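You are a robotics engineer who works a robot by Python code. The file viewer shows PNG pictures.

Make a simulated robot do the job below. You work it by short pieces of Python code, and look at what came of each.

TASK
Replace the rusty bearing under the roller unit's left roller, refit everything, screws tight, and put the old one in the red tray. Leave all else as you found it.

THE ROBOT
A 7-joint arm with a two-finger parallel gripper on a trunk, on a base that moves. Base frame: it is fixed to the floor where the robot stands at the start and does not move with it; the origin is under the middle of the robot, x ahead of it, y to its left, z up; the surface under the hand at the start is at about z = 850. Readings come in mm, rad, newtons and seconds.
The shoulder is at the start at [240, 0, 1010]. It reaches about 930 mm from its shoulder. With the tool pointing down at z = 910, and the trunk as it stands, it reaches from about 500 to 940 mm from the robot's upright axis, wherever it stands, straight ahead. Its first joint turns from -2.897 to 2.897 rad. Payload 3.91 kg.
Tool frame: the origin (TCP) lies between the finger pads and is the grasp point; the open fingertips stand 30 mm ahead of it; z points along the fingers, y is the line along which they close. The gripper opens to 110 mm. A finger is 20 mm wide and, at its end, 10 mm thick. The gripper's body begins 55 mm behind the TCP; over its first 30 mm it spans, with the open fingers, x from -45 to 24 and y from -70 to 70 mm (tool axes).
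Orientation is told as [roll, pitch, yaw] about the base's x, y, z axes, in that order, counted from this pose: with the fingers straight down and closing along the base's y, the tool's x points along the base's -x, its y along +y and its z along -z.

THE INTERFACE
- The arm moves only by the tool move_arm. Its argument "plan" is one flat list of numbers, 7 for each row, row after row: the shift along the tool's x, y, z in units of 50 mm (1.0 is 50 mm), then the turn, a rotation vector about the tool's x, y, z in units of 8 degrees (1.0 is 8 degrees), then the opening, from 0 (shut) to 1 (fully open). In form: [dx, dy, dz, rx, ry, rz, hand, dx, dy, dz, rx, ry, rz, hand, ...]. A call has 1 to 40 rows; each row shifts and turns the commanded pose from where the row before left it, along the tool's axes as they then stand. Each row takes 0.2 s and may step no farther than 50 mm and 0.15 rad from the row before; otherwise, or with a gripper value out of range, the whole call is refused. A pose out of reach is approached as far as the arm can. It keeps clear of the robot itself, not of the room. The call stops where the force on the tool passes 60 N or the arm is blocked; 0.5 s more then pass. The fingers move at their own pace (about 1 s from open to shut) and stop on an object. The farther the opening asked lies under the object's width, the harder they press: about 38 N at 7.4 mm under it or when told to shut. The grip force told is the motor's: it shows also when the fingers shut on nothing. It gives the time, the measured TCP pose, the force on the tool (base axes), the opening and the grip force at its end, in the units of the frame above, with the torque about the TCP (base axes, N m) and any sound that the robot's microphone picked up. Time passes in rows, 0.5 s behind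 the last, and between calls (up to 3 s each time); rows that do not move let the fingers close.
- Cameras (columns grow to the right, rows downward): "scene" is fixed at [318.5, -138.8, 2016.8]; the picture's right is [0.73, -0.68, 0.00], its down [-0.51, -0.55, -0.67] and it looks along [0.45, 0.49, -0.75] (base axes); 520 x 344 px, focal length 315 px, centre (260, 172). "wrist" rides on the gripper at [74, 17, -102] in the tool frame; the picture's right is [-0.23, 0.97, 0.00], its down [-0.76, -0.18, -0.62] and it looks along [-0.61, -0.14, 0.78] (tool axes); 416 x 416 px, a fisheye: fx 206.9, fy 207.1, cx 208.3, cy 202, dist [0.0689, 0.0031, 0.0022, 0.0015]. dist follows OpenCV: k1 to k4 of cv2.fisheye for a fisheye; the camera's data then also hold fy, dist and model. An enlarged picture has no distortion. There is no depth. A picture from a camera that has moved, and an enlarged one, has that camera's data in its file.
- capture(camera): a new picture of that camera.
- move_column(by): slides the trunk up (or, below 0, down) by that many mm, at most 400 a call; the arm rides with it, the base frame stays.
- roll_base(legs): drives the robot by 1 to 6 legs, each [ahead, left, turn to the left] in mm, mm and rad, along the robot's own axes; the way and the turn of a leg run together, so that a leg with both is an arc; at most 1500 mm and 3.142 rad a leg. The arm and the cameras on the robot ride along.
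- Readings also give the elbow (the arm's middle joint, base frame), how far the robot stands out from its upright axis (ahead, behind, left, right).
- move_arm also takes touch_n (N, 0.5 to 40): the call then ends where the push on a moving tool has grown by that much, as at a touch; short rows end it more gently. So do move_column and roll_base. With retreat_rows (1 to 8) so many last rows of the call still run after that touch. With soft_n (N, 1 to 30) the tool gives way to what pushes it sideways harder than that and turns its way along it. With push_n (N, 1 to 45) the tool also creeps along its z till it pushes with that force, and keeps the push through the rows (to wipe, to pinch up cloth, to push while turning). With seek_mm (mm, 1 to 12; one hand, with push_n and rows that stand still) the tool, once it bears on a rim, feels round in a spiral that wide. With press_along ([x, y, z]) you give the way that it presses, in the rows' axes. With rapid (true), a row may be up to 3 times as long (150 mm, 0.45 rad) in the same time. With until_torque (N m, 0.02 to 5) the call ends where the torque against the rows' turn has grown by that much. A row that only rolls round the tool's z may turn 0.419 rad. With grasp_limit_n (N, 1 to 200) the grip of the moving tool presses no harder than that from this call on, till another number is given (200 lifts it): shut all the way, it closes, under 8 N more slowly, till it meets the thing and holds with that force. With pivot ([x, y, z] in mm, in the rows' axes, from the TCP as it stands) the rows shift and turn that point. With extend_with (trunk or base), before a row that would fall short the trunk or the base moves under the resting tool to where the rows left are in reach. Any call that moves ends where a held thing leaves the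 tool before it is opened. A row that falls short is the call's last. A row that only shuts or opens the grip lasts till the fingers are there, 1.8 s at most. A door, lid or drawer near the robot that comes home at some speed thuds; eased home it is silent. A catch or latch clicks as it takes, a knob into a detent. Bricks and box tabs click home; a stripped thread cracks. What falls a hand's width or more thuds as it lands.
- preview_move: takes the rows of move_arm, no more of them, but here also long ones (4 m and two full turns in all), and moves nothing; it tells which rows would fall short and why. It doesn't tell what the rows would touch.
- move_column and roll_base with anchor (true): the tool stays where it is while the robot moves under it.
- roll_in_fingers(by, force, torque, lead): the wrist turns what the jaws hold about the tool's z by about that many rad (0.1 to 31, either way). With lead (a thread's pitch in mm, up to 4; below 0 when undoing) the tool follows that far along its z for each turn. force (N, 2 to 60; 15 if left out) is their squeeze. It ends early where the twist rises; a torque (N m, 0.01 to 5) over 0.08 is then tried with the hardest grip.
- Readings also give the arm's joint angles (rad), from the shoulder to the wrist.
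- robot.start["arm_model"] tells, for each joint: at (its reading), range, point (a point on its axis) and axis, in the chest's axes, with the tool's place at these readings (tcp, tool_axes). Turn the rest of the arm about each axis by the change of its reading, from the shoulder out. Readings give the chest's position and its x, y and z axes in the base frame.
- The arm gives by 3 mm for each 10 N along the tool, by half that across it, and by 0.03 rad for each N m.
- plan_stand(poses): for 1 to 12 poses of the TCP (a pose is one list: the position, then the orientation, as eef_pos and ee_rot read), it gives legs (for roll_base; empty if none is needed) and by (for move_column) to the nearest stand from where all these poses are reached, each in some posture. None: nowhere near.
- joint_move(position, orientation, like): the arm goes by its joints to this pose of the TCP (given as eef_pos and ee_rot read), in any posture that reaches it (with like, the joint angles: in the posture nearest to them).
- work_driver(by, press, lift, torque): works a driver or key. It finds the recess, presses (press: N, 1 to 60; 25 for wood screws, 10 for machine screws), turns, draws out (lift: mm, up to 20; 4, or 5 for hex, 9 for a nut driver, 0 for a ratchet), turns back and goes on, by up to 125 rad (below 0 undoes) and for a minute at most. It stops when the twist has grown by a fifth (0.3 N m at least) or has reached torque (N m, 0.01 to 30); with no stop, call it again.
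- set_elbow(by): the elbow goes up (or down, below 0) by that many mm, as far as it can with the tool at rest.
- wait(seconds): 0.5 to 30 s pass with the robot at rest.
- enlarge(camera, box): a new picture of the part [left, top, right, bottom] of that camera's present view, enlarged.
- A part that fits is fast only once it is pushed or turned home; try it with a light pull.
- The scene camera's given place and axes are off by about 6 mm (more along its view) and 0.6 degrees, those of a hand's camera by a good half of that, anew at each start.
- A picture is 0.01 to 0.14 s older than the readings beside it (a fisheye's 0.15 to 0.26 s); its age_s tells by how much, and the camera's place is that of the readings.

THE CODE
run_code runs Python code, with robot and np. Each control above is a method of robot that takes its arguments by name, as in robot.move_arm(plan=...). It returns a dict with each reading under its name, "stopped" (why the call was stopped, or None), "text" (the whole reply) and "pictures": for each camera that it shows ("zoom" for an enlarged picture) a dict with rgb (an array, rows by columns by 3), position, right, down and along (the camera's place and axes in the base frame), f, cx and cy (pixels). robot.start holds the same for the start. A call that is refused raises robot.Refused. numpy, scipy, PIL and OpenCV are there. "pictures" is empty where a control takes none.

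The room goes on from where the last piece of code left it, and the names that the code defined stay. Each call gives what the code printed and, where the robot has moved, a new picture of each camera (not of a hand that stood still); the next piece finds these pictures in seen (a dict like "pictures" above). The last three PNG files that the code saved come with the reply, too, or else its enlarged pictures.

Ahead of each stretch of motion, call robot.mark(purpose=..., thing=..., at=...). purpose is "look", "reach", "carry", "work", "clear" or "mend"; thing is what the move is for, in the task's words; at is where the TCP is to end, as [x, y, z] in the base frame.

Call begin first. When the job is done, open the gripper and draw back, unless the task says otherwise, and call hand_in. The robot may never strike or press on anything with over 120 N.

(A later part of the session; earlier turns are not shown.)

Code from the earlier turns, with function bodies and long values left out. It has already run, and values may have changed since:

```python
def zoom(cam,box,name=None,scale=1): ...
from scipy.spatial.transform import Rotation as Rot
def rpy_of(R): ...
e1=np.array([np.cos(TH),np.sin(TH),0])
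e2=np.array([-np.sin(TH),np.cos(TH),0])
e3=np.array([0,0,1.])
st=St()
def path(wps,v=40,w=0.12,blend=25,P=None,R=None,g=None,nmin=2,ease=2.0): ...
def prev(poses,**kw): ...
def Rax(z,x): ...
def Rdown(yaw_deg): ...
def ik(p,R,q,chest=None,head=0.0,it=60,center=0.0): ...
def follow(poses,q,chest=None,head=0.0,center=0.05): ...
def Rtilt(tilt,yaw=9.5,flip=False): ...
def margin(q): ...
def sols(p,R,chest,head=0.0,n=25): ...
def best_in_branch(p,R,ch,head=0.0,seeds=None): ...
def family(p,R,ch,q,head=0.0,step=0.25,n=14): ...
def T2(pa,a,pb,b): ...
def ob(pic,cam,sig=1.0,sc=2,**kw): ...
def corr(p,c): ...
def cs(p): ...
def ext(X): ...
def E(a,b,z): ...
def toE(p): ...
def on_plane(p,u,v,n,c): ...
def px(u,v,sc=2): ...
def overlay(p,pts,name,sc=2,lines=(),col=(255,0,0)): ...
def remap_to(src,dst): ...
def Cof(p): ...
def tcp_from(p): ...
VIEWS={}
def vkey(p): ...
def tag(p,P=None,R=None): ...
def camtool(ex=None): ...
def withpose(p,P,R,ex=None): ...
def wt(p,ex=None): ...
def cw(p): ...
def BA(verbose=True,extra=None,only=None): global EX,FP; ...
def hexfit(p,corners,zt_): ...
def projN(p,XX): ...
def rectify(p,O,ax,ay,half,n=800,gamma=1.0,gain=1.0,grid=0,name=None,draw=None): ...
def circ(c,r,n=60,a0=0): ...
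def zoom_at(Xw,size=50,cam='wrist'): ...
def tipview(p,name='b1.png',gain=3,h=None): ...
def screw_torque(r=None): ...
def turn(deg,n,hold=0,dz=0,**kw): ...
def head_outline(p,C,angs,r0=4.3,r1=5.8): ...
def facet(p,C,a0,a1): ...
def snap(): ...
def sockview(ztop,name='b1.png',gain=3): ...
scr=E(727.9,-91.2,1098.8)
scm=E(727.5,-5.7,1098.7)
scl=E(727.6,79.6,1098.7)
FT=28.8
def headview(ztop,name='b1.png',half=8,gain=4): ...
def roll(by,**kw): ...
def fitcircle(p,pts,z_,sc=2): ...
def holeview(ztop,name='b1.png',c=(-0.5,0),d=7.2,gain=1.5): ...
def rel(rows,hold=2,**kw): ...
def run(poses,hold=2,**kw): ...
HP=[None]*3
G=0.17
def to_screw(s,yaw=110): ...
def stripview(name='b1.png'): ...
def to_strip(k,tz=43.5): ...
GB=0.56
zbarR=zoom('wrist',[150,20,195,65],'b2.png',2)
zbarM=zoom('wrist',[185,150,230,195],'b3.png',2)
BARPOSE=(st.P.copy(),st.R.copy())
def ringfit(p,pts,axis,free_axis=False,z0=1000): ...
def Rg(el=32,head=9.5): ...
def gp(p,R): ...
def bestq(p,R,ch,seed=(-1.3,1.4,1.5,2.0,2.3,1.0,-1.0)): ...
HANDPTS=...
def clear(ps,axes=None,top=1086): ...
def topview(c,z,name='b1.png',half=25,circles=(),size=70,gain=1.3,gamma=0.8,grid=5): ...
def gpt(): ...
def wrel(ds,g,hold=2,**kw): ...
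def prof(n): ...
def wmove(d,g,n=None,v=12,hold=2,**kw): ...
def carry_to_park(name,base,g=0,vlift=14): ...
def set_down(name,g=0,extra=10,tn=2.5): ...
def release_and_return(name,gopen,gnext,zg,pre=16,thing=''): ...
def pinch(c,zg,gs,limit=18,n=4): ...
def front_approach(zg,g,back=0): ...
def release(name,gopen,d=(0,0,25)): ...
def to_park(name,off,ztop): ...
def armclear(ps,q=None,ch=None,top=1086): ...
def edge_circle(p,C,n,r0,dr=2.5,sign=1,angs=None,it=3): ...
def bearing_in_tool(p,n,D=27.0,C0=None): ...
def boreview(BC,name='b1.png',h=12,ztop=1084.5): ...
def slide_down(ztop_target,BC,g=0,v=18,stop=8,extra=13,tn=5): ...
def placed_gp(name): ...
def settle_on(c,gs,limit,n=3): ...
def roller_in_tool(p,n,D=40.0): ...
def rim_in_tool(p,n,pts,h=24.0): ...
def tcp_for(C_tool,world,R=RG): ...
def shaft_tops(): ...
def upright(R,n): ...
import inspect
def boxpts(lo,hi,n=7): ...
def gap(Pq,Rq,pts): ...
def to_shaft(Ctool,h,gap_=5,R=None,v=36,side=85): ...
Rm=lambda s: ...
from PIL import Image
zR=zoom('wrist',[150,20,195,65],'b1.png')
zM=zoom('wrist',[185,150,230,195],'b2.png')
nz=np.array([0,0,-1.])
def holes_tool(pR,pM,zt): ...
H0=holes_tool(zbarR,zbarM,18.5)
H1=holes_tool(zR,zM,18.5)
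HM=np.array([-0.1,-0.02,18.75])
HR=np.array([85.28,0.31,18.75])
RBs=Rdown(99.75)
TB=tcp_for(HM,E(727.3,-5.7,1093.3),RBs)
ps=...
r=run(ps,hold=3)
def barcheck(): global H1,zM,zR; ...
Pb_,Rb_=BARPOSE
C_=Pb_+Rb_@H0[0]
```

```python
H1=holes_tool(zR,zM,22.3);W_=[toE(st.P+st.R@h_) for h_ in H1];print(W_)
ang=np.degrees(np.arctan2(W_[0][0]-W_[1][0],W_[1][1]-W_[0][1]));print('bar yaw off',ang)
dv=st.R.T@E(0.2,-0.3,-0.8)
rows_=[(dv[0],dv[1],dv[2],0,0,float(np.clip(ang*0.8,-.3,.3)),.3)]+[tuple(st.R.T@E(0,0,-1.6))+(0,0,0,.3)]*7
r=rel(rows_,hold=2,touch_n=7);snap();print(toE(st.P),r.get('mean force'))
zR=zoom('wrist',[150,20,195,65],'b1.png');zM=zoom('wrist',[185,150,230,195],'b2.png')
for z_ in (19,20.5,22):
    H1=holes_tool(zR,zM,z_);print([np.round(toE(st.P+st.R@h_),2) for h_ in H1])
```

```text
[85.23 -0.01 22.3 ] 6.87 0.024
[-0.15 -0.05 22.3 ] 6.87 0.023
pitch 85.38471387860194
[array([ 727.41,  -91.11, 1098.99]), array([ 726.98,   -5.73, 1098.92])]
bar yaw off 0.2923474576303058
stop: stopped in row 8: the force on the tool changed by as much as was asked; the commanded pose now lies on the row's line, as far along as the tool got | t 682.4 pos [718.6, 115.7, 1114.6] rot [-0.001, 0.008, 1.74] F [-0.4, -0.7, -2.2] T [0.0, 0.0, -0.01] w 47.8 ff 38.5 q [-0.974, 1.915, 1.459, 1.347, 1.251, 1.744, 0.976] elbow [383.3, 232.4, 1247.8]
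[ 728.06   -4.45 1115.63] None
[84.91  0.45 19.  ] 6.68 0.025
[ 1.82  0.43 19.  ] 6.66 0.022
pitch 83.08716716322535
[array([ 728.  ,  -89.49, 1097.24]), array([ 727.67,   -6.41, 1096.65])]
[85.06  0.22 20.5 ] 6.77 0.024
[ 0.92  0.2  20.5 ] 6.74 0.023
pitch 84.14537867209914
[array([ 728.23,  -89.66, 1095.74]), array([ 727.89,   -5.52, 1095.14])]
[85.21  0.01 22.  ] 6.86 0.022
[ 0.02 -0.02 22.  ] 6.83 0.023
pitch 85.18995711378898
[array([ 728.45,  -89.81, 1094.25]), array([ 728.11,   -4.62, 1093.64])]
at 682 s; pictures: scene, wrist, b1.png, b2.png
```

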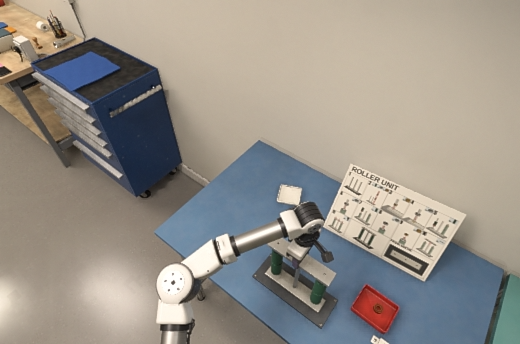

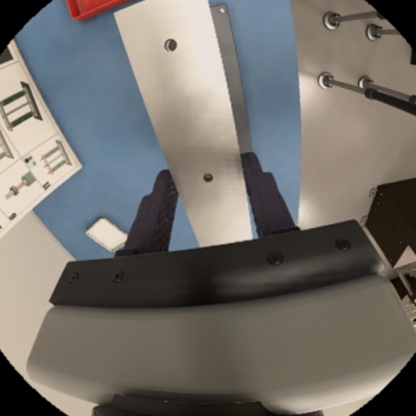

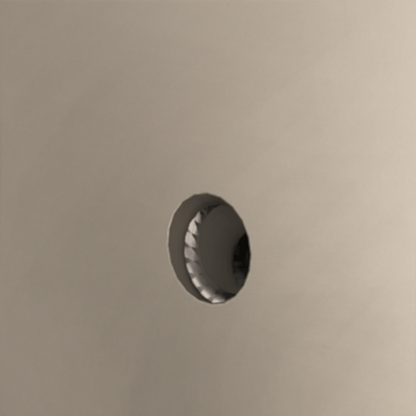

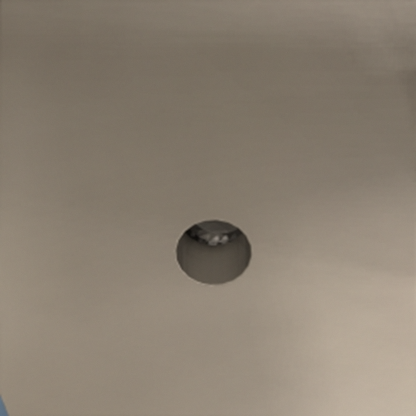

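```python
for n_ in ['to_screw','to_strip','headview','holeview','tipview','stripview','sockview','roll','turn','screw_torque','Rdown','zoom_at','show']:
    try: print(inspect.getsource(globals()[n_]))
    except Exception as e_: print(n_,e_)
print([ (toE(h_[0]) if isinstance(h_,tuple) else toE(h_)) for h_ in HP],G,FT,toE(scr),toE(scm),toE(scl))
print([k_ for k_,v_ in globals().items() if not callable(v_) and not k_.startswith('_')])
```

```text
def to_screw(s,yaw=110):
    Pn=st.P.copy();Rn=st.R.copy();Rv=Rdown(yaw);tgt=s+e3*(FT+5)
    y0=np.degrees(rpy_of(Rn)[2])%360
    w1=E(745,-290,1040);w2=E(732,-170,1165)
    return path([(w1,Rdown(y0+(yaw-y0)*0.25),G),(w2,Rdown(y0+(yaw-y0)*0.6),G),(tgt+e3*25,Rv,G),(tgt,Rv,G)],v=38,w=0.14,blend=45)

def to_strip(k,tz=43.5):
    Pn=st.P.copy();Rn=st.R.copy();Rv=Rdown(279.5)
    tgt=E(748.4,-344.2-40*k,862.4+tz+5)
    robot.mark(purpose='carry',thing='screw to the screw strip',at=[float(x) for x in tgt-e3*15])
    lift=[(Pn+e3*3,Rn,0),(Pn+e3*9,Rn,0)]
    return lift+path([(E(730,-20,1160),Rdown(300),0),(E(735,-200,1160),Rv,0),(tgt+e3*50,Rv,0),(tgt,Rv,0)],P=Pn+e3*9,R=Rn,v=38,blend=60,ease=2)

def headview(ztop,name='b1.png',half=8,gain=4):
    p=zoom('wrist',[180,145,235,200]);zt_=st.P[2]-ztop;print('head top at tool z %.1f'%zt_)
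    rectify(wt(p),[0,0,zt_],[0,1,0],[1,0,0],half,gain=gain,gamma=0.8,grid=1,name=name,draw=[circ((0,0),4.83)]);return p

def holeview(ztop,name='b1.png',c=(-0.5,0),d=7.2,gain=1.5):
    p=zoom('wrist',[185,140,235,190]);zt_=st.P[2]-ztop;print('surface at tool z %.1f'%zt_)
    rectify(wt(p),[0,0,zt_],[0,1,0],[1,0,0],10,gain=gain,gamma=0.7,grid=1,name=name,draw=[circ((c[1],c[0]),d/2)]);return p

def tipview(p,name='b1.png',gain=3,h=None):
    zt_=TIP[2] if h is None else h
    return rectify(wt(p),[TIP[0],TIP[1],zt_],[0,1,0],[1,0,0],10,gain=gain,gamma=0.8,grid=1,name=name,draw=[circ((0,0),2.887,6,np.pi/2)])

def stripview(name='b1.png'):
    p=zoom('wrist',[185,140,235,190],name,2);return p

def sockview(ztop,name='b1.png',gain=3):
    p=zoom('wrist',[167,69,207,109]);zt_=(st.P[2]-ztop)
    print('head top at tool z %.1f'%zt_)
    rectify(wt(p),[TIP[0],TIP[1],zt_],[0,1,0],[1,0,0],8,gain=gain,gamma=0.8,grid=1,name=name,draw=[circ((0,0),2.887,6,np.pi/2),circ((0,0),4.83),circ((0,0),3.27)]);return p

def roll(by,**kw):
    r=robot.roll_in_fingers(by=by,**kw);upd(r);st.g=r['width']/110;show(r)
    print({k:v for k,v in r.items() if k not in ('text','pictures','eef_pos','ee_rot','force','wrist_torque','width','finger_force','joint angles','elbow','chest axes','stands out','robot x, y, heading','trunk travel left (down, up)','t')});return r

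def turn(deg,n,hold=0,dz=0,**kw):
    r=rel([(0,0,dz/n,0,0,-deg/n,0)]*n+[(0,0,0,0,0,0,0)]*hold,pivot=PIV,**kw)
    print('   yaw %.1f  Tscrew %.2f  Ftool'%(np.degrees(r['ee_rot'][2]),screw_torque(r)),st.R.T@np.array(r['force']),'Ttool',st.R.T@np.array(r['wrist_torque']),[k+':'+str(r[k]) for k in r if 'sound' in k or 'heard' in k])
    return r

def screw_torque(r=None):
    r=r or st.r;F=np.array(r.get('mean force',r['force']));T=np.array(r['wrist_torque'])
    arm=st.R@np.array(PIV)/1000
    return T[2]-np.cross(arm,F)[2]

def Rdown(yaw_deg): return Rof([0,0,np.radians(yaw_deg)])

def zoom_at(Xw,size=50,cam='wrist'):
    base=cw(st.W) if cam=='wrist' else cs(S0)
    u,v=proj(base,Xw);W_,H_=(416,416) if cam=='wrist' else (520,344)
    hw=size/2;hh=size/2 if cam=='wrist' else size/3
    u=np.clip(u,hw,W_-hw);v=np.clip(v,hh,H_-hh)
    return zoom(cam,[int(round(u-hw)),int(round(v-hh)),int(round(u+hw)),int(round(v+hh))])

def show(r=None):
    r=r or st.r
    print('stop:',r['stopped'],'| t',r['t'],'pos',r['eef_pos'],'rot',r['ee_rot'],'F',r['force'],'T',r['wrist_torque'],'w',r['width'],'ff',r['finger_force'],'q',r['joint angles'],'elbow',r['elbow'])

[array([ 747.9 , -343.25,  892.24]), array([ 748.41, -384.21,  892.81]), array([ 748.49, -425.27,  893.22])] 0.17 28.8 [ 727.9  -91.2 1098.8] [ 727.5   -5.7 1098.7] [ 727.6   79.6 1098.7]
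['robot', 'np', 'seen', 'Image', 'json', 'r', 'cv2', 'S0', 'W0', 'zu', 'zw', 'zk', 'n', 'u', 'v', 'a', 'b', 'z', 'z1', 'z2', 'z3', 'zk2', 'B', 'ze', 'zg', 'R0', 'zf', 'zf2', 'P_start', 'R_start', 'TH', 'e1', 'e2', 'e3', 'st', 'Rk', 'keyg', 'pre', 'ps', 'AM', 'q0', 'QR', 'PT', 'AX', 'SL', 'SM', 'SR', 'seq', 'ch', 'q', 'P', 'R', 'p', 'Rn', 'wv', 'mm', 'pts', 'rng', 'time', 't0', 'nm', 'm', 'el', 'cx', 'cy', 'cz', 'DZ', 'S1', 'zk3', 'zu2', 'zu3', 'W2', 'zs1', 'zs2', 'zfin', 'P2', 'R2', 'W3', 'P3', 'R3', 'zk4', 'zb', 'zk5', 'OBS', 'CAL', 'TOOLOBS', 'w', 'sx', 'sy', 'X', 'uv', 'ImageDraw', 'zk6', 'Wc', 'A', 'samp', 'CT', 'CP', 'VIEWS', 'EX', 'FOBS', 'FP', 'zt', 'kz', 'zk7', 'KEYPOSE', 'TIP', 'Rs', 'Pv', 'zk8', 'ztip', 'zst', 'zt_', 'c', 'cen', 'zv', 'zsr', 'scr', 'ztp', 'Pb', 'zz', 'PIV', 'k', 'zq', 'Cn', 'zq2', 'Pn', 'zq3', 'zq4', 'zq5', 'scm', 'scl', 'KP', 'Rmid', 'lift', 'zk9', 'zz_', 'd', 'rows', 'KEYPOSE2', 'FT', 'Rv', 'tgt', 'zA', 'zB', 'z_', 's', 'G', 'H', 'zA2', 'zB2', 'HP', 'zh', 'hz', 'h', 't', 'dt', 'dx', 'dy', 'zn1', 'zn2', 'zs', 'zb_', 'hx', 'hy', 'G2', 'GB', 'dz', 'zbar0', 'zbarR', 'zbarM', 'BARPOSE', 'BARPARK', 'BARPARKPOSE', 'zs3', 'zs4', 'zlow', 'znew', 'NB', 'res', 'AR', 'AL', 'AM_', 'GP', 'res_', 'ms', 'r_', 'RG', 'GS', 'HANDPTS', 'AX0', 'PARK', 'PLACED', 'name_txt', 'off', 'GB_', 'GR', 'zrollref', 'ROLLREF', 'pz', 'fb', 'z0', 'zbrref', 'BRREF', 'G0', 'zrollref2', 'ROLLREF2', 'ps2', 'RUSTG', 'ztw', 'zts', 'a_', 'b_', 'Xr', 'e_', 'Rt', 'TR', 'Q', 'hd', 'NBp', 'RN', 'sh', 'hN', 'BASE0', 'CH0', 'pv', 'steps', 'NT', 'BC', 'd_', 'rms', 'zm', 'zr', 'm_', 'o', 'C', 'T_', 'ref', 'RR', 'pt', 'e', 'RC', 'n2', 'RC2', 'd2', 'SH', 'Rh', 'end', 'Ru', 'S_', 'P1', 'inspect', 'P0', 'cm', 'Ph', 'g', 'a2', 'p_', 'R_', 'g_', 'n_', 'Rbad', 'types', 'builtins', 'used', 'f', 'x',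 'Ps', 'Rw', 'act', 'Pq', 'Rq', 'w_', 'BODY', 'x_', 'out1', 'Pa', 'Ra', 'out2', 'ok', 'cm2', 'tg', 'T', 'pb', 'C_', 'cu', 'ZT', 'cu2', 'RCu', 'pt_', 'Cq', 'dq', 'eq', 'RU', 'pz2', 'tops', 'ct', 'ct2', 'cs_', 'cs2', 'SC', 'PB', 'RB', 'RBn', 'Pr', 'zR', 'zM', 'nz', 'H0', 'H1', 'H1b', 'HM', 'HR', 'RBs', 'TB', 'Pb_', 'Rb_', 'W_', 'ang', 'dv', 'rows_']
at 682 s; pictures: none, as the robot has not moved
```

```python
RV=Rdown(279.5)
def hp(k): return np.array(HP[k][0] if isinstance(HP[k],tuple) else HP[k],float)
def yaw_now(): return np.degrees(rpy_of(st.R)[2])%360
def go_strip(k,P=None,R=None,y0=None,g0=None):
    P=st.P if P is None else P;R=st.R if R is None else R
    y0=np.degrees(rpy_of(R)[2])%360 if y0 is None else y0
    tgt=hp(k).copy();tgt[2]=903.5
    Y=lambda s:Rdown(y0+(279.5-y0)*s)
    e2_=toE(P)[1];s1=np.clip((e2_+170)/(e2_+420)*1.1,0.1,0.6)
    return path([(E(732,-170,1165),Y(s1),G),(E(745,toE(tgt)[1]+50,1040),Y(0.85),G),(tgt+e3*40,RV,G),(tgt,RV,G)],P=P,R=R,g=g0,v=38,w=0.14,blend=45,ease=2.5)
a_=[(st.P,st.R,GB)]*2+path([(st.P+e3*38,st.R,GB)],g=GB,v=20,ease=1)
b_=go_strip(0,P=a_[-1][0],R=st.R,g0=GB)
print(len(b_),clear(b_,top=1094),armclear(a_+b_,top=1094)[0]);pv=prev(a_+b_)
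print([tuple(np.round(toE(p_)).astype(int).tolist())+(int(np.degrees(rpy_of(R_)[2])%360),) for p_,R_,g_ in b_])
```

```text
26 [36, 36, 36, 36, 34, 37, 39, 37, 38, 36, 35, 39, 48, 58, 72, 78, 83, 95, 114, 114, 116, 123, 135, 139, 139, 139] [111, 111, 121, 142, 149, 149, 150, 151, 154, 153, 155, 156, 157, 160, 161, 162, 161, 158, 155, 155, 157, 161, 168, 177, 175, 168, 160, 150, 145, 140, 138]
every row is in reach
[(728, -8, 1154, 101), (728, -17, 1155, 105), (729, -32, 1156, 112), (729, -49, 1157, 121), (730, -66, 1158, 129), (730, -84, 1159, 137), (730, -101, 1160, 145), (731, -118, 1161, 153), (731, -136, 1162, 161), (732, -153, 1160, 170), (733, -169, 1155, 178), (734, -184, 1148, 186), (735, -197, 1137, 194), (736, -211, 1124, 202), (738, -224, 1110, 211), (739, -238, 1096, 219), (741, -252, 1082, 227), (742, -266, 1067, 235), (744, -282, 1049, 243), (745, -296, 1030, 252), (746, -309, 1009, 260), (747, -323, 983, 268), (748, -339, 946, 276), (748, -343, 926, 279), (748, -343, 910, 279), (748, -343, 904, 279)]
at 682 s; pictures: scene, wrist
```

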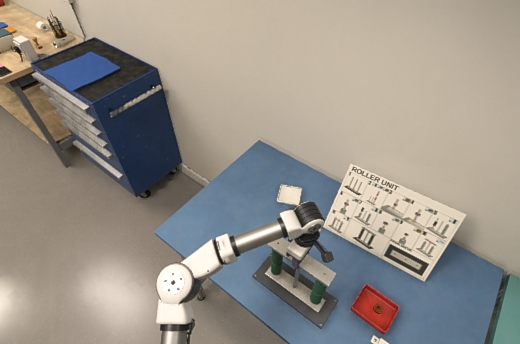

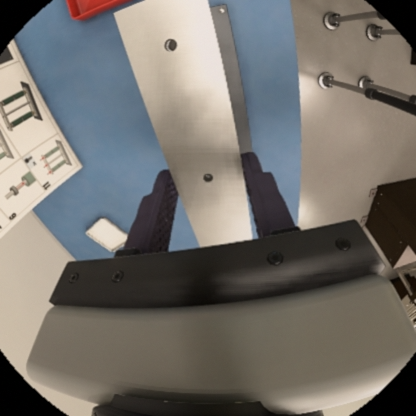

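```python
robot.mark(purpose='clear',thing='top bar',at=[float(x) for x in a_[-1][0]])
r=run(a_,hold=0)
zbar1=zoom('wrist',[110,10,310,260],'b2.png')
b_=go_strip(0);pv=prev(b_)
if 'every row' in pv['text'] and not r['stopped']:
    robot.mark(purpose='reach',thing='screw in the screw strip',at=[float(x) for x in hp(0)])
    r=run(b_,hold=3);snap();print(toE(st.P),np.round(Rot.from_matrix(RV.T@st.R).as_rotvec(degrees=True),2))
    ph_=headview(868.4)
    p_=zoom('scene',[255,222,345,306],'b3.png')
```

```text
stop: None | t 684.1 pos [717.6, 114.0, 1153.7] rot [-0.001, 0.008, 1.74] F [0.0, -0.6, 0.2] T [-0.03, 0.02, 0.0] w 61.6 ff 0.1 q [-0.955, 1.962, 1.429, 1.283, 1.22, 1.801, 0.997] elbow [382.8, 221.3, 1262.1]
every row is in reach
stop: None | t 690.0 pos [792.6, -212.8, 901.2] rot [0.0, 0.008, -1.409] F [0.8, 0.7, -0.4] T [-0.01, 0.01, -0.04] w 18.6 ff 0.0 q [-0.202, 1.752, 1.946, 1.054, 1.227, 1.353, -2.512] elbow [520.5, 11.5, 1176.1]
[ 747.45 -340.23  901.86] [-0.01  0.46  0.26]
head top at tool z 33.5
at 690 s; pictures: scene, wrist, b2.png, b1.png, b3.png
```

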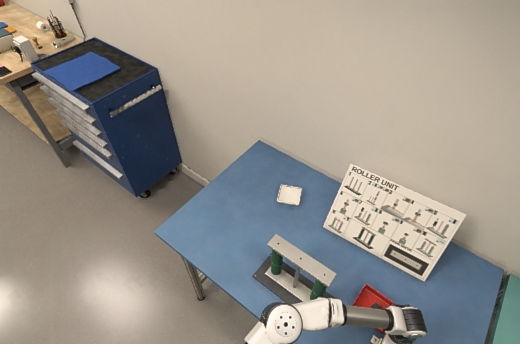

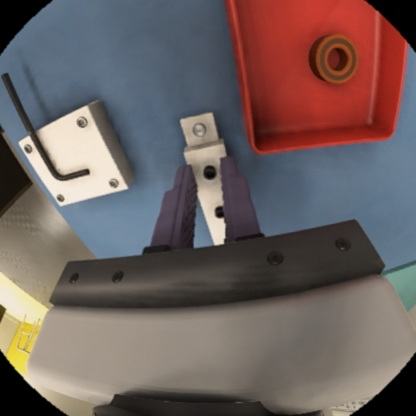

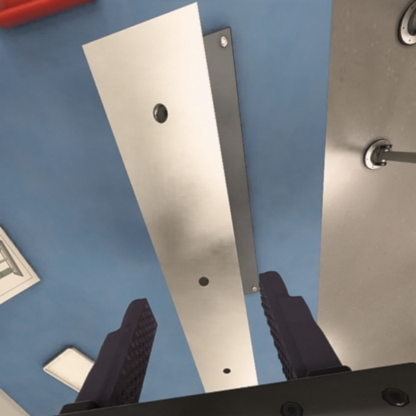

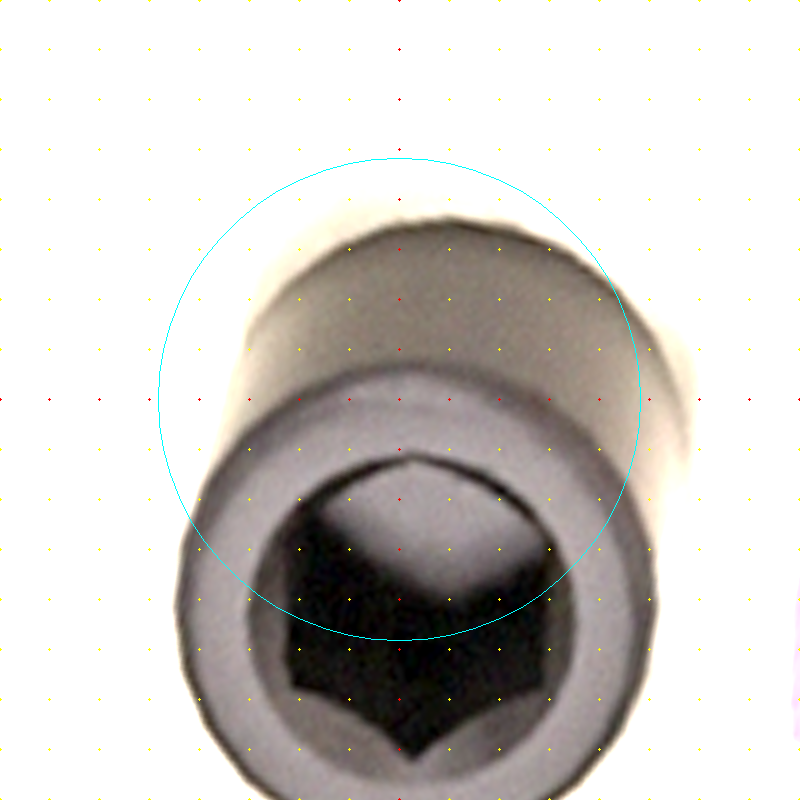

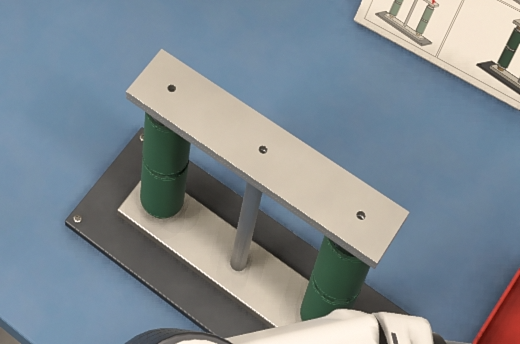

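```python
tilt=Rot.from_matrix(st.R.T@RV).as_rotvec(degrees=True);print(tilt)
def steps(d,rot,ws,g): return [tuple(np.array(d)*w_)+tuple(np.array(rot)*w_)+(g,) for w_ in ws]
r=rel([(-2.3,0.2,1.5,tilt[0]/2,tilt[1]/2,0,G),(-1.8,0.1,2.5,tilt[0]/2,tilt[1]/2,0,G),(0,0,3,0,0,0,G),(0,0,2,0,0,0,G)],hold=2,touch_n=4);snap();print(toE(st.P))
ph_=headview(868.4)
```

```text
[ 0.01 -0.46 -0.26]
stop: None | t 691.4 pos [793.8, -217.5, 890.4] rot [-0.002, -0.003, -1.412] F [-0.7, 0.1, 1.8] T [-0.02, -0.03, 0.0] w 18.6 ff 0.1 q [-0.195, 1.735, 1.948, 1.044, 1.23, 1.335, -2.508] elbow [518.5, 6.0, 1168.6]
[ 747.99 -344.83  891.86]
head top at tool z 23.5
at 691 s; pictures: scene, wrist, b1.png
```

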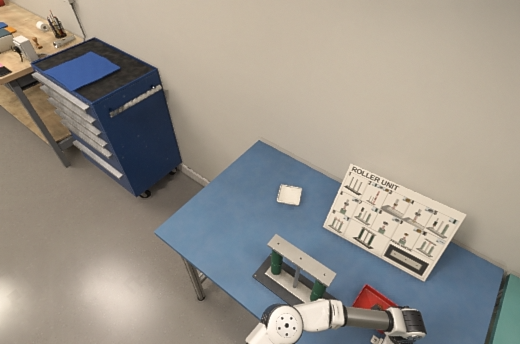

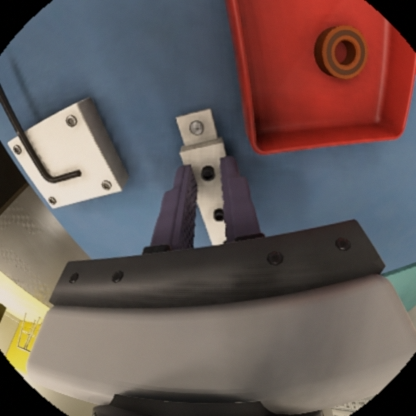

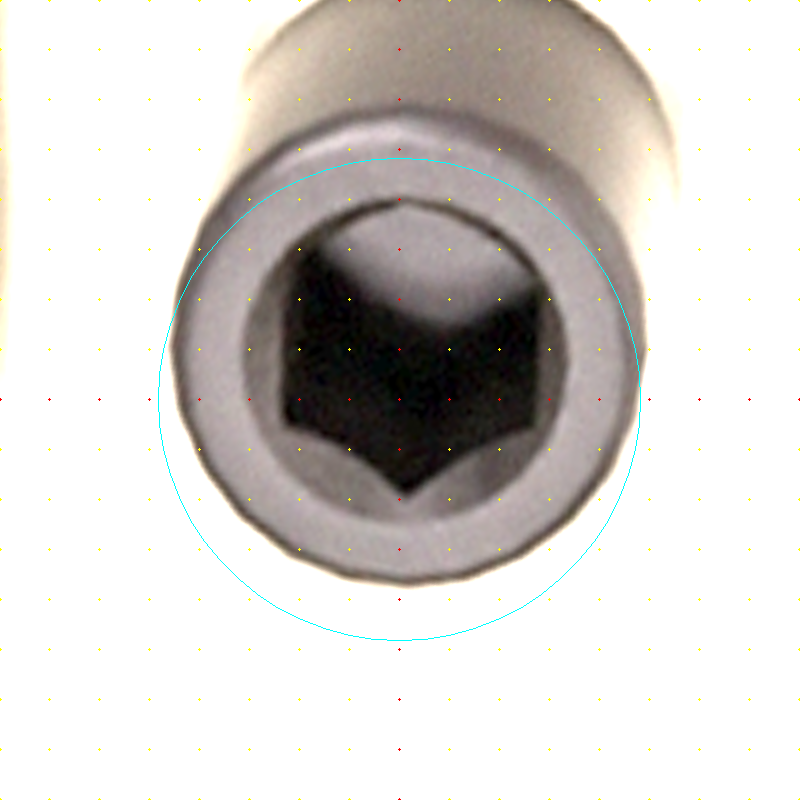

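```python
r=rel([(0,0,0,0,0,0,0)]*2,hold=3,grasp_limit_n=22);snap();print(toE(st.P),r.get('mean force'))
ph_=headview(st.P[2]-24.3)
p_=zoom('wrist',[180,145,235,200],'b2.png')
```

```text
stop: None | t 693.8 pos [793.6, -217.3, 890.5] rot [0.001, -0.002, -1.407] F [0.4, -0.2, 3.3] T [0.01, 0.02, -0.02] w 8.5 ff 20.7 q [-0.197, 1.735, 1.948, 1.045, 1.23, 1.335, -2.515] elbow [518.5, 6.0, 1168.6]
[ 747.75 -344.45  892.28] [0.17, -0.21, 2.25]
head top at tool z 24.3
at 694 s; pictures: scene, wrist, b1.png, b2.png
```

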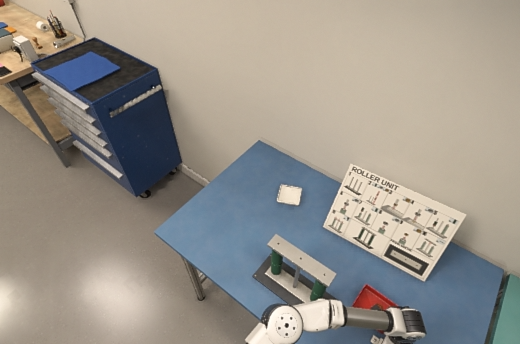

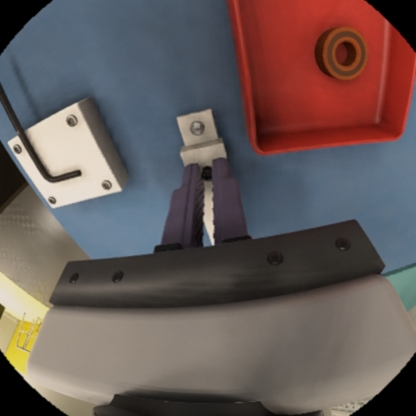

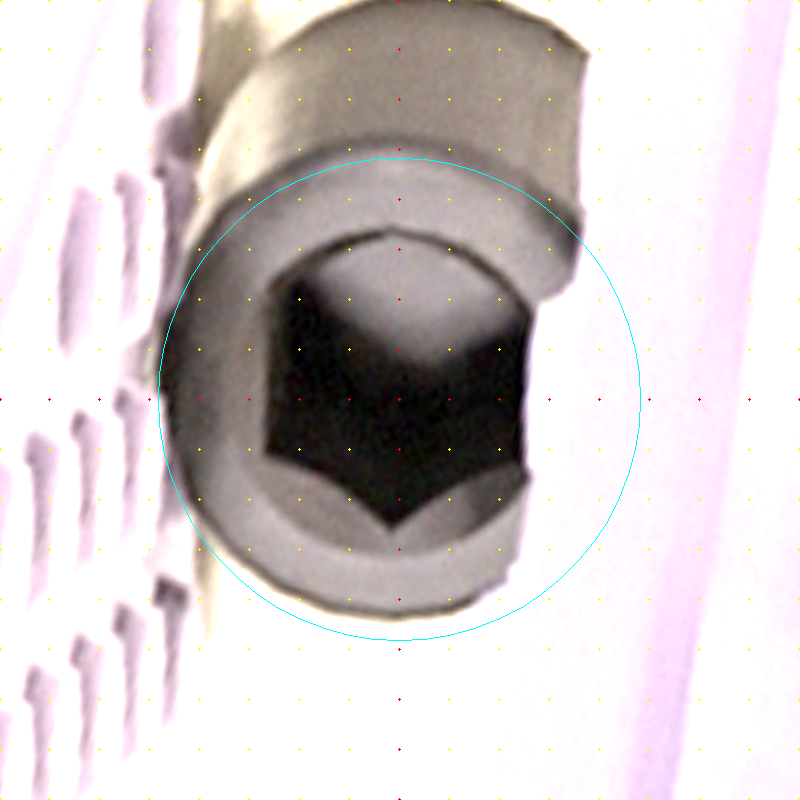

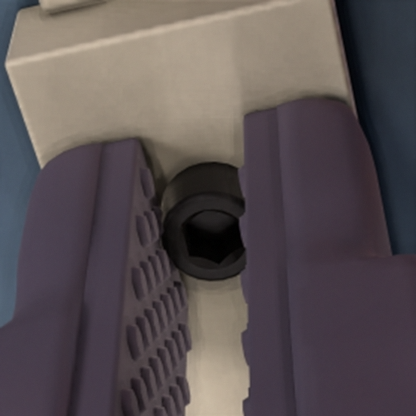

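```python
def barclear(ps,extra=None,top=1100):
    pts=HANDPTS if extra is None else np.vstack([HANDPTS,extra]);o=[]
    for p_,R_,g_ in ps:
        Q_=p_+pts@R_.T;a1=Q_@e1;a2_=Q_@e2
        o.append(int(np.sqrt(np.maximum(abs(a1-727.5)-25,0)**2+np.maximum(abs(a2_+5.7)-128,0)**2+np.maximum(Q_[:,2]-top,0)**2).min()))
    return o
def go_hole(s,tz=42.3,gap_=4,yaw=279.5,off=(0,0)):
    Rv_=Rdown(yaw);tgt=np.array([s[0],s[1],1093.3+tz+gap_])-Rv_@np.array([off[0],off[1],0]);Pn_=st.P.copy();a0=toE(Pn_)
    lift_=[(Pn_+e3*3,st.R,0),(Pn_+e3*9,st.R,0),(Pn_+e3*20,st.R,0)]
    return lift_+path([(Pn_+e3*70,st.R,0),(E(735,-225,1168),Rv_,0),(tgt+E(0,-8,26),Rv_,0),(tgt,Rv_,0)],P=Pn_+e3*20,R=st.R,g=0,v=36,blend=55,ease=2.5),tgt
ps,tg=go_hole(scr+E(-0.4,0,0),off=(0.3,-0.1))
print(barclear(ps,[[0,0,43]],top=1093.3),[tuple(np.round(toE(p_)).astype(int).tolist()) for p_,R_,g_ in ps]);pv=prev(ps)
if 'every row' in pv['text'] and min(barclear(ps,[[0,0,43]],top=1093.3)[:-2])>=12:
    robot.mark(purpose='carry',thing='screw to the top bar',at=[float(x) for x in tg-e3*9])
    r=run(ps,hold=3);snap();print(toE(st.P),np.round(Rot.from_matrix(RV.T@st.R).as_rotvec(degrees=True),2))
    ph_=holeview(1093.3,c=(0.3,-0.1),d=7)
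    p_=zoom('wrist',[180,145,235,200],'b2.png')
```

```text
[116, 116, 116, 116, 116, 111, 95, 78, 78, 94, 103, 85, 66, 39, 26, 19, 9, 3] [(748, -344, 895), (748, -344, 901), (748, -344, 912), (748, -344, 920), (748, -344, 939), (747, -340, 962), (745, -323, 999), (743, -303, 1034), (741, -285, 1065), (739, -266, 1097), (737, -247, 1129), (735, -224, 1152), (733, -195, 1165), (731, -160, 1167), (729, -115, 1163), (728, -98, 1156), (728, -93, 1146), (728, -92, 1140)]
every row is in reach
stop: None | t 698.1 pos [732.5, 28.5, 1139.4] rot [0.001, -0.002, -1.407] F [0.3, 0.6, -0.2] T [0.0, -0.03, 0.0] w 8.5 ff 20.4 q [-0.817, 2.028, 1.548, 1.311, 1.131, 1.703, -2.267] elbow [409.6, 182.3, 1280.4]
[ 727.35  -91.65 1140.56] [-0.05 -0.11  0.09]
surface at tool z 47.3
at 698 s; pictures: scene, wrist, b1.png, b2.png
```

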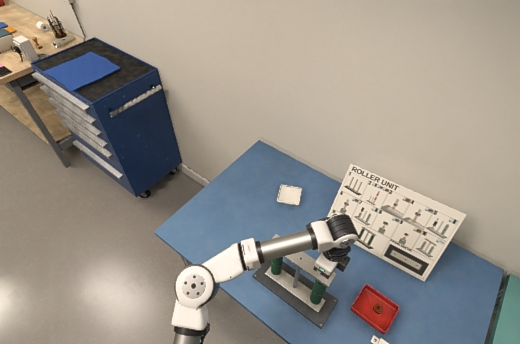

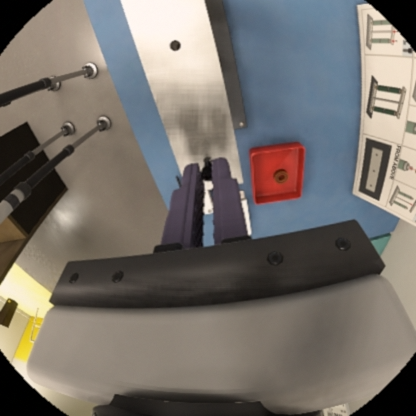

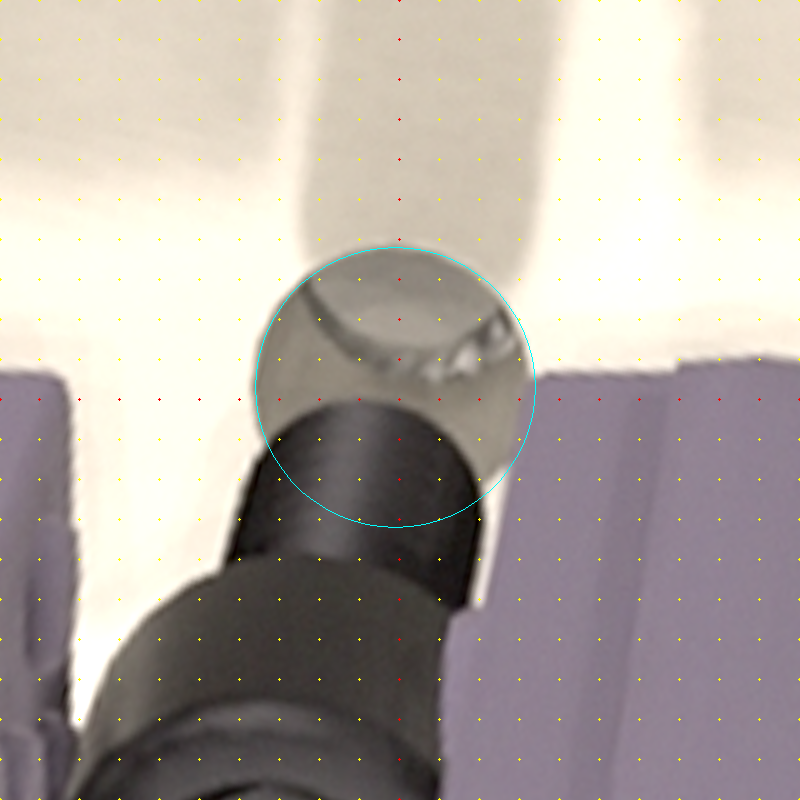

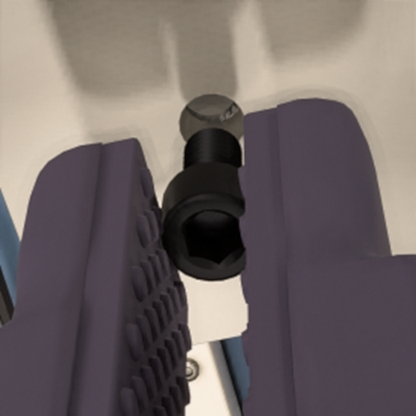

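```python
r=rel([(0.3,0,2.5,0,0,0,0),(0,0,2.5,0,0,0,0)]+[(0,0,2,0,0,0,0)]*2+[(0,0,1.3,0,0,0,0)]*6,hold=1,touch_n=2.5);snap();print(toE(st.P),'tip z',st.P[2]-42.3)
p_=zoom('wrist',[180,145,235,200],'b2.png');ph_=headview(st.P[2]-24.3)
```

```text
stop: stopped in row 8: the force on the tool changed by as much as was asked; the commanded pose now lies on the row's line, as far along as the tool got | t 700.2 pos [731.6, 30.0, 1126.9] rot [-0.001, 0.0, -1.407] F [-0.3, -0.5, -1.2] T [-0.05, 0.01, -0.03] w 8.5 ff 20.8 q [-0.824, 2.014, 1.557, 1.333, 1.14, 1.684, -2.276] elbow [409.9, 183.9, 1278.3]
[ 726.72  -90.83 1127.77] tip z 1085.4733064754025
head top at tool z 24.3
at 700 s; pictures: scene, wrist, b2.png, b1.png
```

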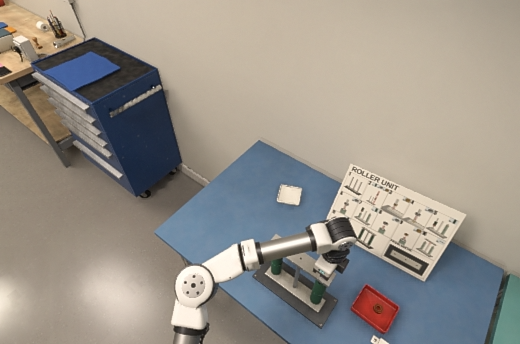

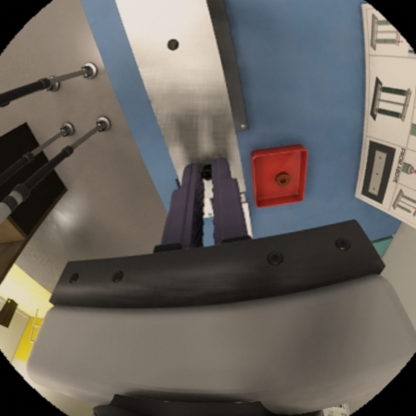

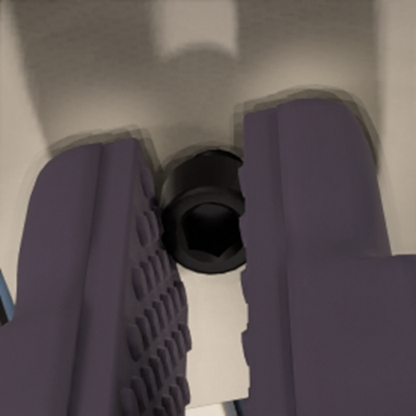

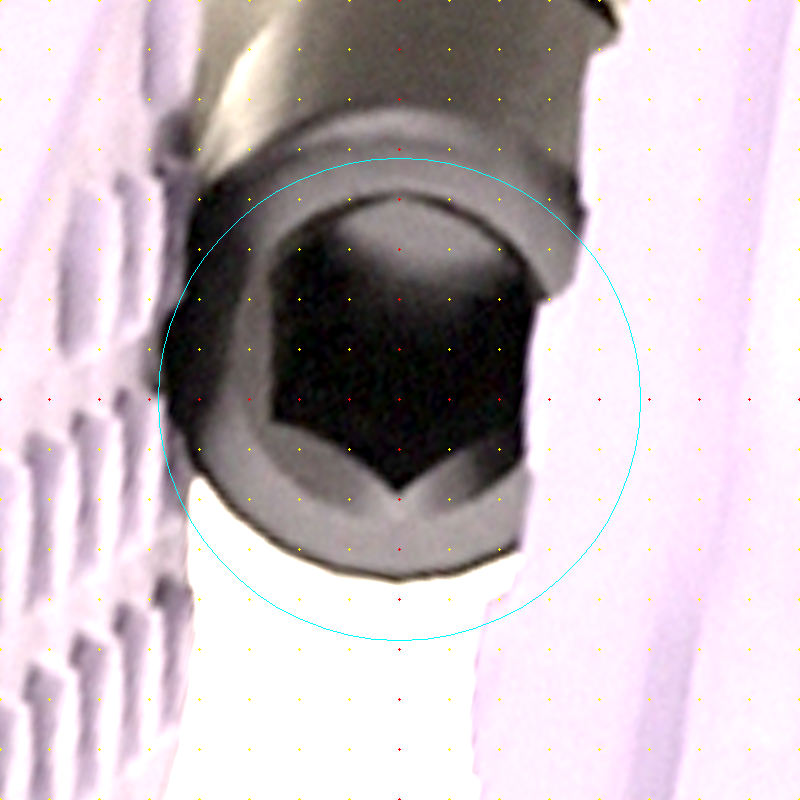

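```python
def nb_hole(zt,c0=(85.4,0),r0=3.4):
    p_=zoom('wrist',[150,20,200,70],'b1.png');C_=np.array([c0[0],c0[1],zt],float)
    for k_ in range(2): C_,d_,e_=edge_circle(wt(p_),C_,nz,r0,dr=1.8,sign=1)
    print('next hole in tool',np.round(C_,2),round(d_,2),round(e_,3),'world',np.round(toE(st.P+st.R@C_),2));return C_
Cn_=nb_hole(st.P[2]-1093.3)
```

```text
next hole in tool [86.36 -0.4  34.47] 6.92 0.021 world [ 726.45   -4.47 1093.29]
at 700 s; pictures: b1.png
```

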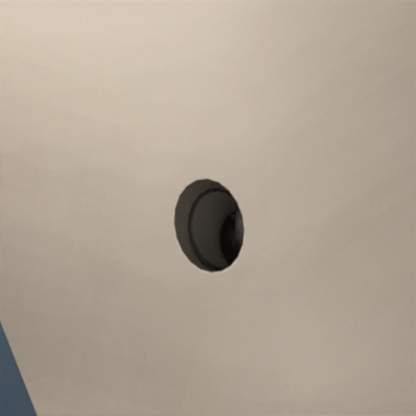

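```python
robot.mark(purpose='work',thing='screw in the top bar',at=[float(x) for x in st.P-e3*3])
r=rel([(0,0,0,0,0,0,.14),(0.5,0,0,0,0,0,.14),(0.5,0,0,0,0,0,.14)],hold=2);snap();print(toE(st.P))
Cn_=nb_hole(st.P[2]-1093.3);ph_=headview(st.P[2]-24.6,'b2.png')
```

```text
stop: None | t 701.5 pos [733.6, 29.5, 1127.7] rot [0.001, -0.002, -1.407] F [0.1, 0.2, -0.6] T [-0.03, 0.01, 0.04] w 15.6 ff 0.0 q [-0.822, 2.014, 1.559, 1.33, 1.14, 1.684, -2.272] elbow [409.3, 186.4, 1275.8]
[ 728.59  -90.96 1127.87]
next hole in tool [85.7  -1.3  34.57] 6.92 0.016 world [ 727.45   -5.33 1093.13]
head top at tool z 24.6
at 702 s; pictures: scene, wrist, b1.png, b2.png
```

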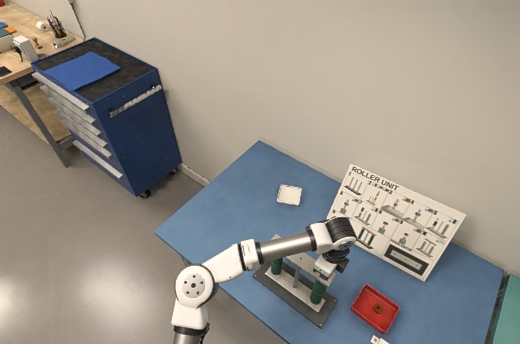

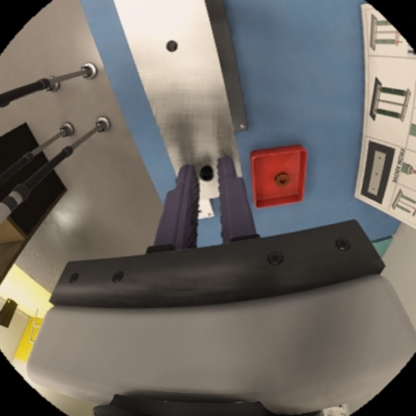

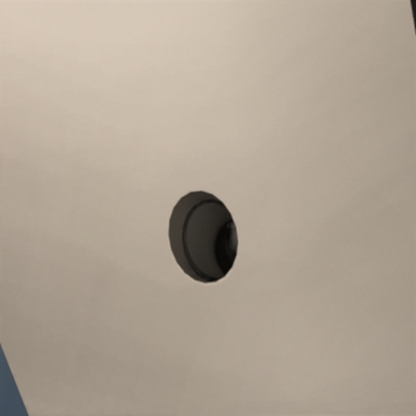

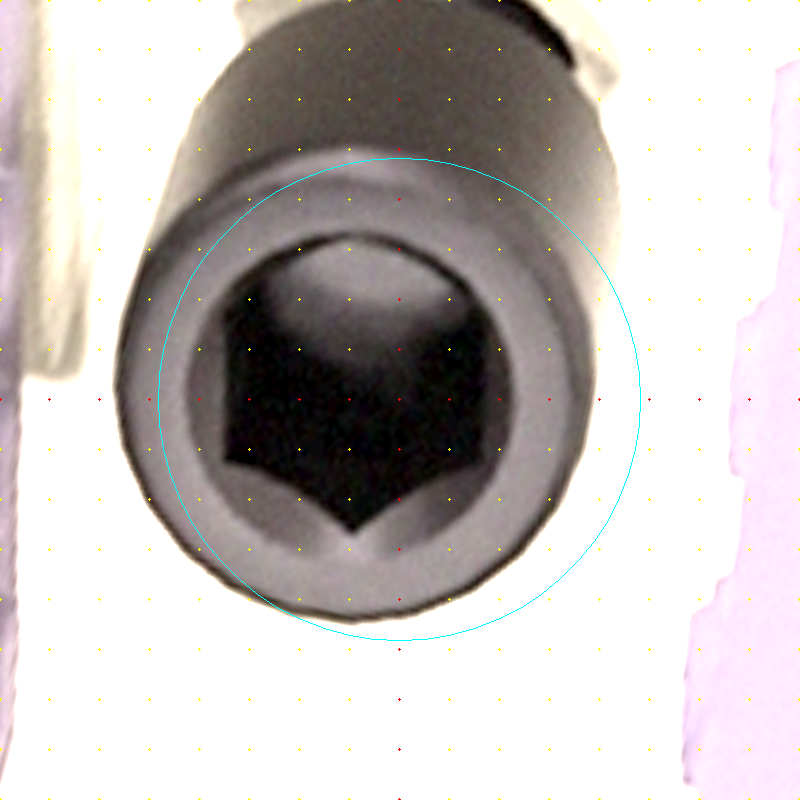

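```python
r=rel([(0,-0.7,0,0,0,0,.14)],hold=0)
r=roll(28,force=15,lead=1.0);snap();print(toE(st.P),yaw_now())
ph_=headview(st.P[2]-24.6,'b2.png');p_=zoom('wrist',[180,145,235,200],'b1.png')
```

```text
stop: None | t 702.1 pos [731.8, 31.2, 1126.0] rot [0.001, -0.002, -1.407] F [-0.1, 0.1, -1.1] T [0.01, -0.01, -0.01] w 15.6 ff 0.1 q [-0.826, 2.014, 1.557, 1.333, 1.14, 1.684, -2.272] elbow [410.3, 184.5, 1276.8]
stop: None | t 770.3 pos [731.2, 31.0, 1123.5] rot [-0.001, -0.01, -0.027] F [-1.0, 0.3, 0.4] T [-0.03, -0.01, 0.01] w 15.7 ff 0.1 q [-0.806, 1.805, 1.306, 1.353, 1.393, 1.864, 2.56] elbow [426.6, 197.6, 1214.6]
{'stopped': None, 'mean force': [-0.03, -0.01, 0.02], 'chest position': [63.9, -28.1, 1121.7], 'fingers rolled': 23.736, 'strokes': 8}
[ 726.51  -90.18 1123.81] 358.5169078233325
head top at tool z 24.6
at 770 s; pictures: scene, wrist, b2.png, b1.png
```

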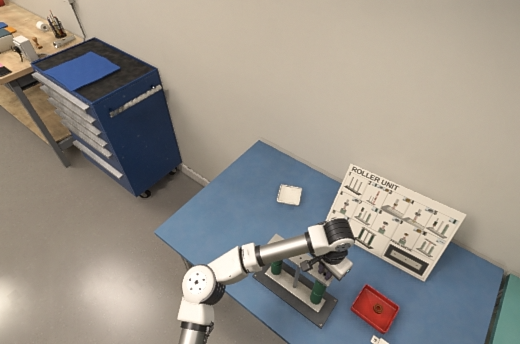

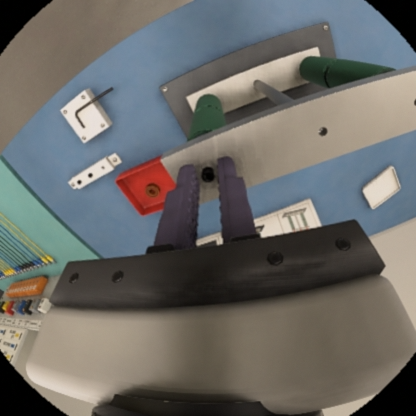

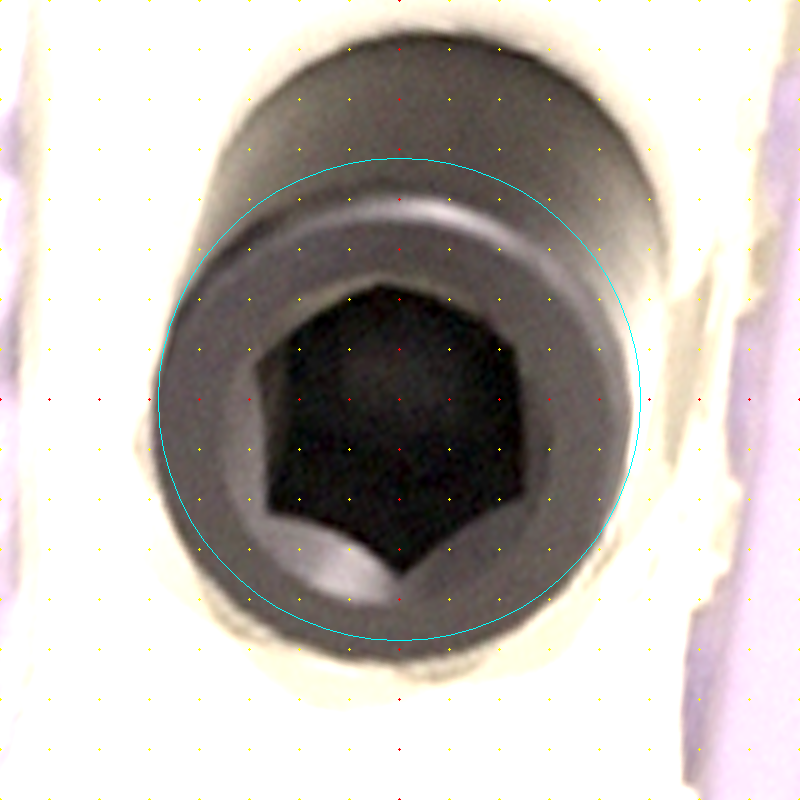

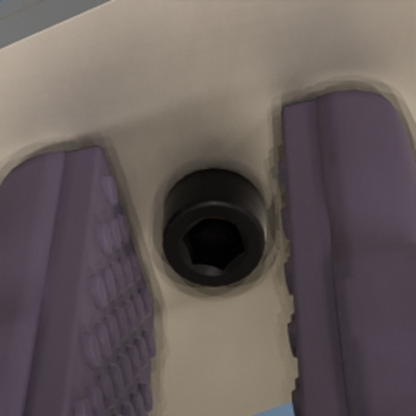

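```python
print(r['text'])
```

```text
t: 770.3
eef_pos: [731.2, 31.0, 1123.5]
ee_rot: [-0.001, -0.01, -0.027]
force: [-1.0, 0.3, 0.4]
mean force: [-0.03, -0.01, 0.02]
wrist_torque: [-0.03, -0.01, 0.01]
width: 15.7
finger_force: 0.1
joint angles: [-0.806, 1.805, 1.306, 1.353, 1.393, 1.864, 2.56]
elbow: [426.6, 197.6, 1214.6]
trunk travel left (down, up): [-637.0, 46.0]
robot x, y, heading: [-74.5, -27.5, -0.002]
stands out: [858.0, 340.0, 340.0, 340.0]
chest position: [63.9, -28.1, 1121.7]
chest axes: [[1.0, -0.003, 0.0], [0.003, 1.0, 0.0], [0.0, 0.0, 1.0]]
fingers rolled: 23.736
strokes: 8
at 770 s; pictures: none, as the robot has not moved
```

```python
r=roll(7,force=15,lead=0.2);print(r['text'].split('chest axes')[1]);snap();print(toE(st.P),yaw_now())
ph_=headview(1099.3,'b2.png');p_=zoom('wrist',[180,145,235,200],'b1.png')
```

```text
stop: it turns too hard, or the strokes slip, at about 0.16 N m | t 800.0 pos [730.9, 31.4, 1123.8] rot [-0.015, 0.003, 1.967] F [0.4, 0.2, -0.1] T [0.01, 0.01, -0.01] w 15.6 ff 0.0 q [-0.827, 1.904, 1.424, 1.356, 1.279, 1.768, 0.59] elbow [418.5, 196.3, 1244.4]
{'stopped': 'it turns too hard, or the strokes slip, at about 0.16 N m', 'mean force': [0.25, 0.03, -0.1], 'chest position': [63.9, -28.1, 1121.7], 'fingers rolled': 2.112, 'strokes': 4}
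: [[1.0, -0.003, 0.0], [0.003, 1.0, 0.0], [0.0, 0.0, 1.0]]
fingers rolled: 2.112
strokes: 4
stopped: it turns too hard, or the strokes slip, at about 0.16 N m
[ 726.92  -89.88 1124.49] 112.68097396103207
head top at tool z 25.2
at 800 s; pictures: scene, wrist, b2.png, b1.png
```

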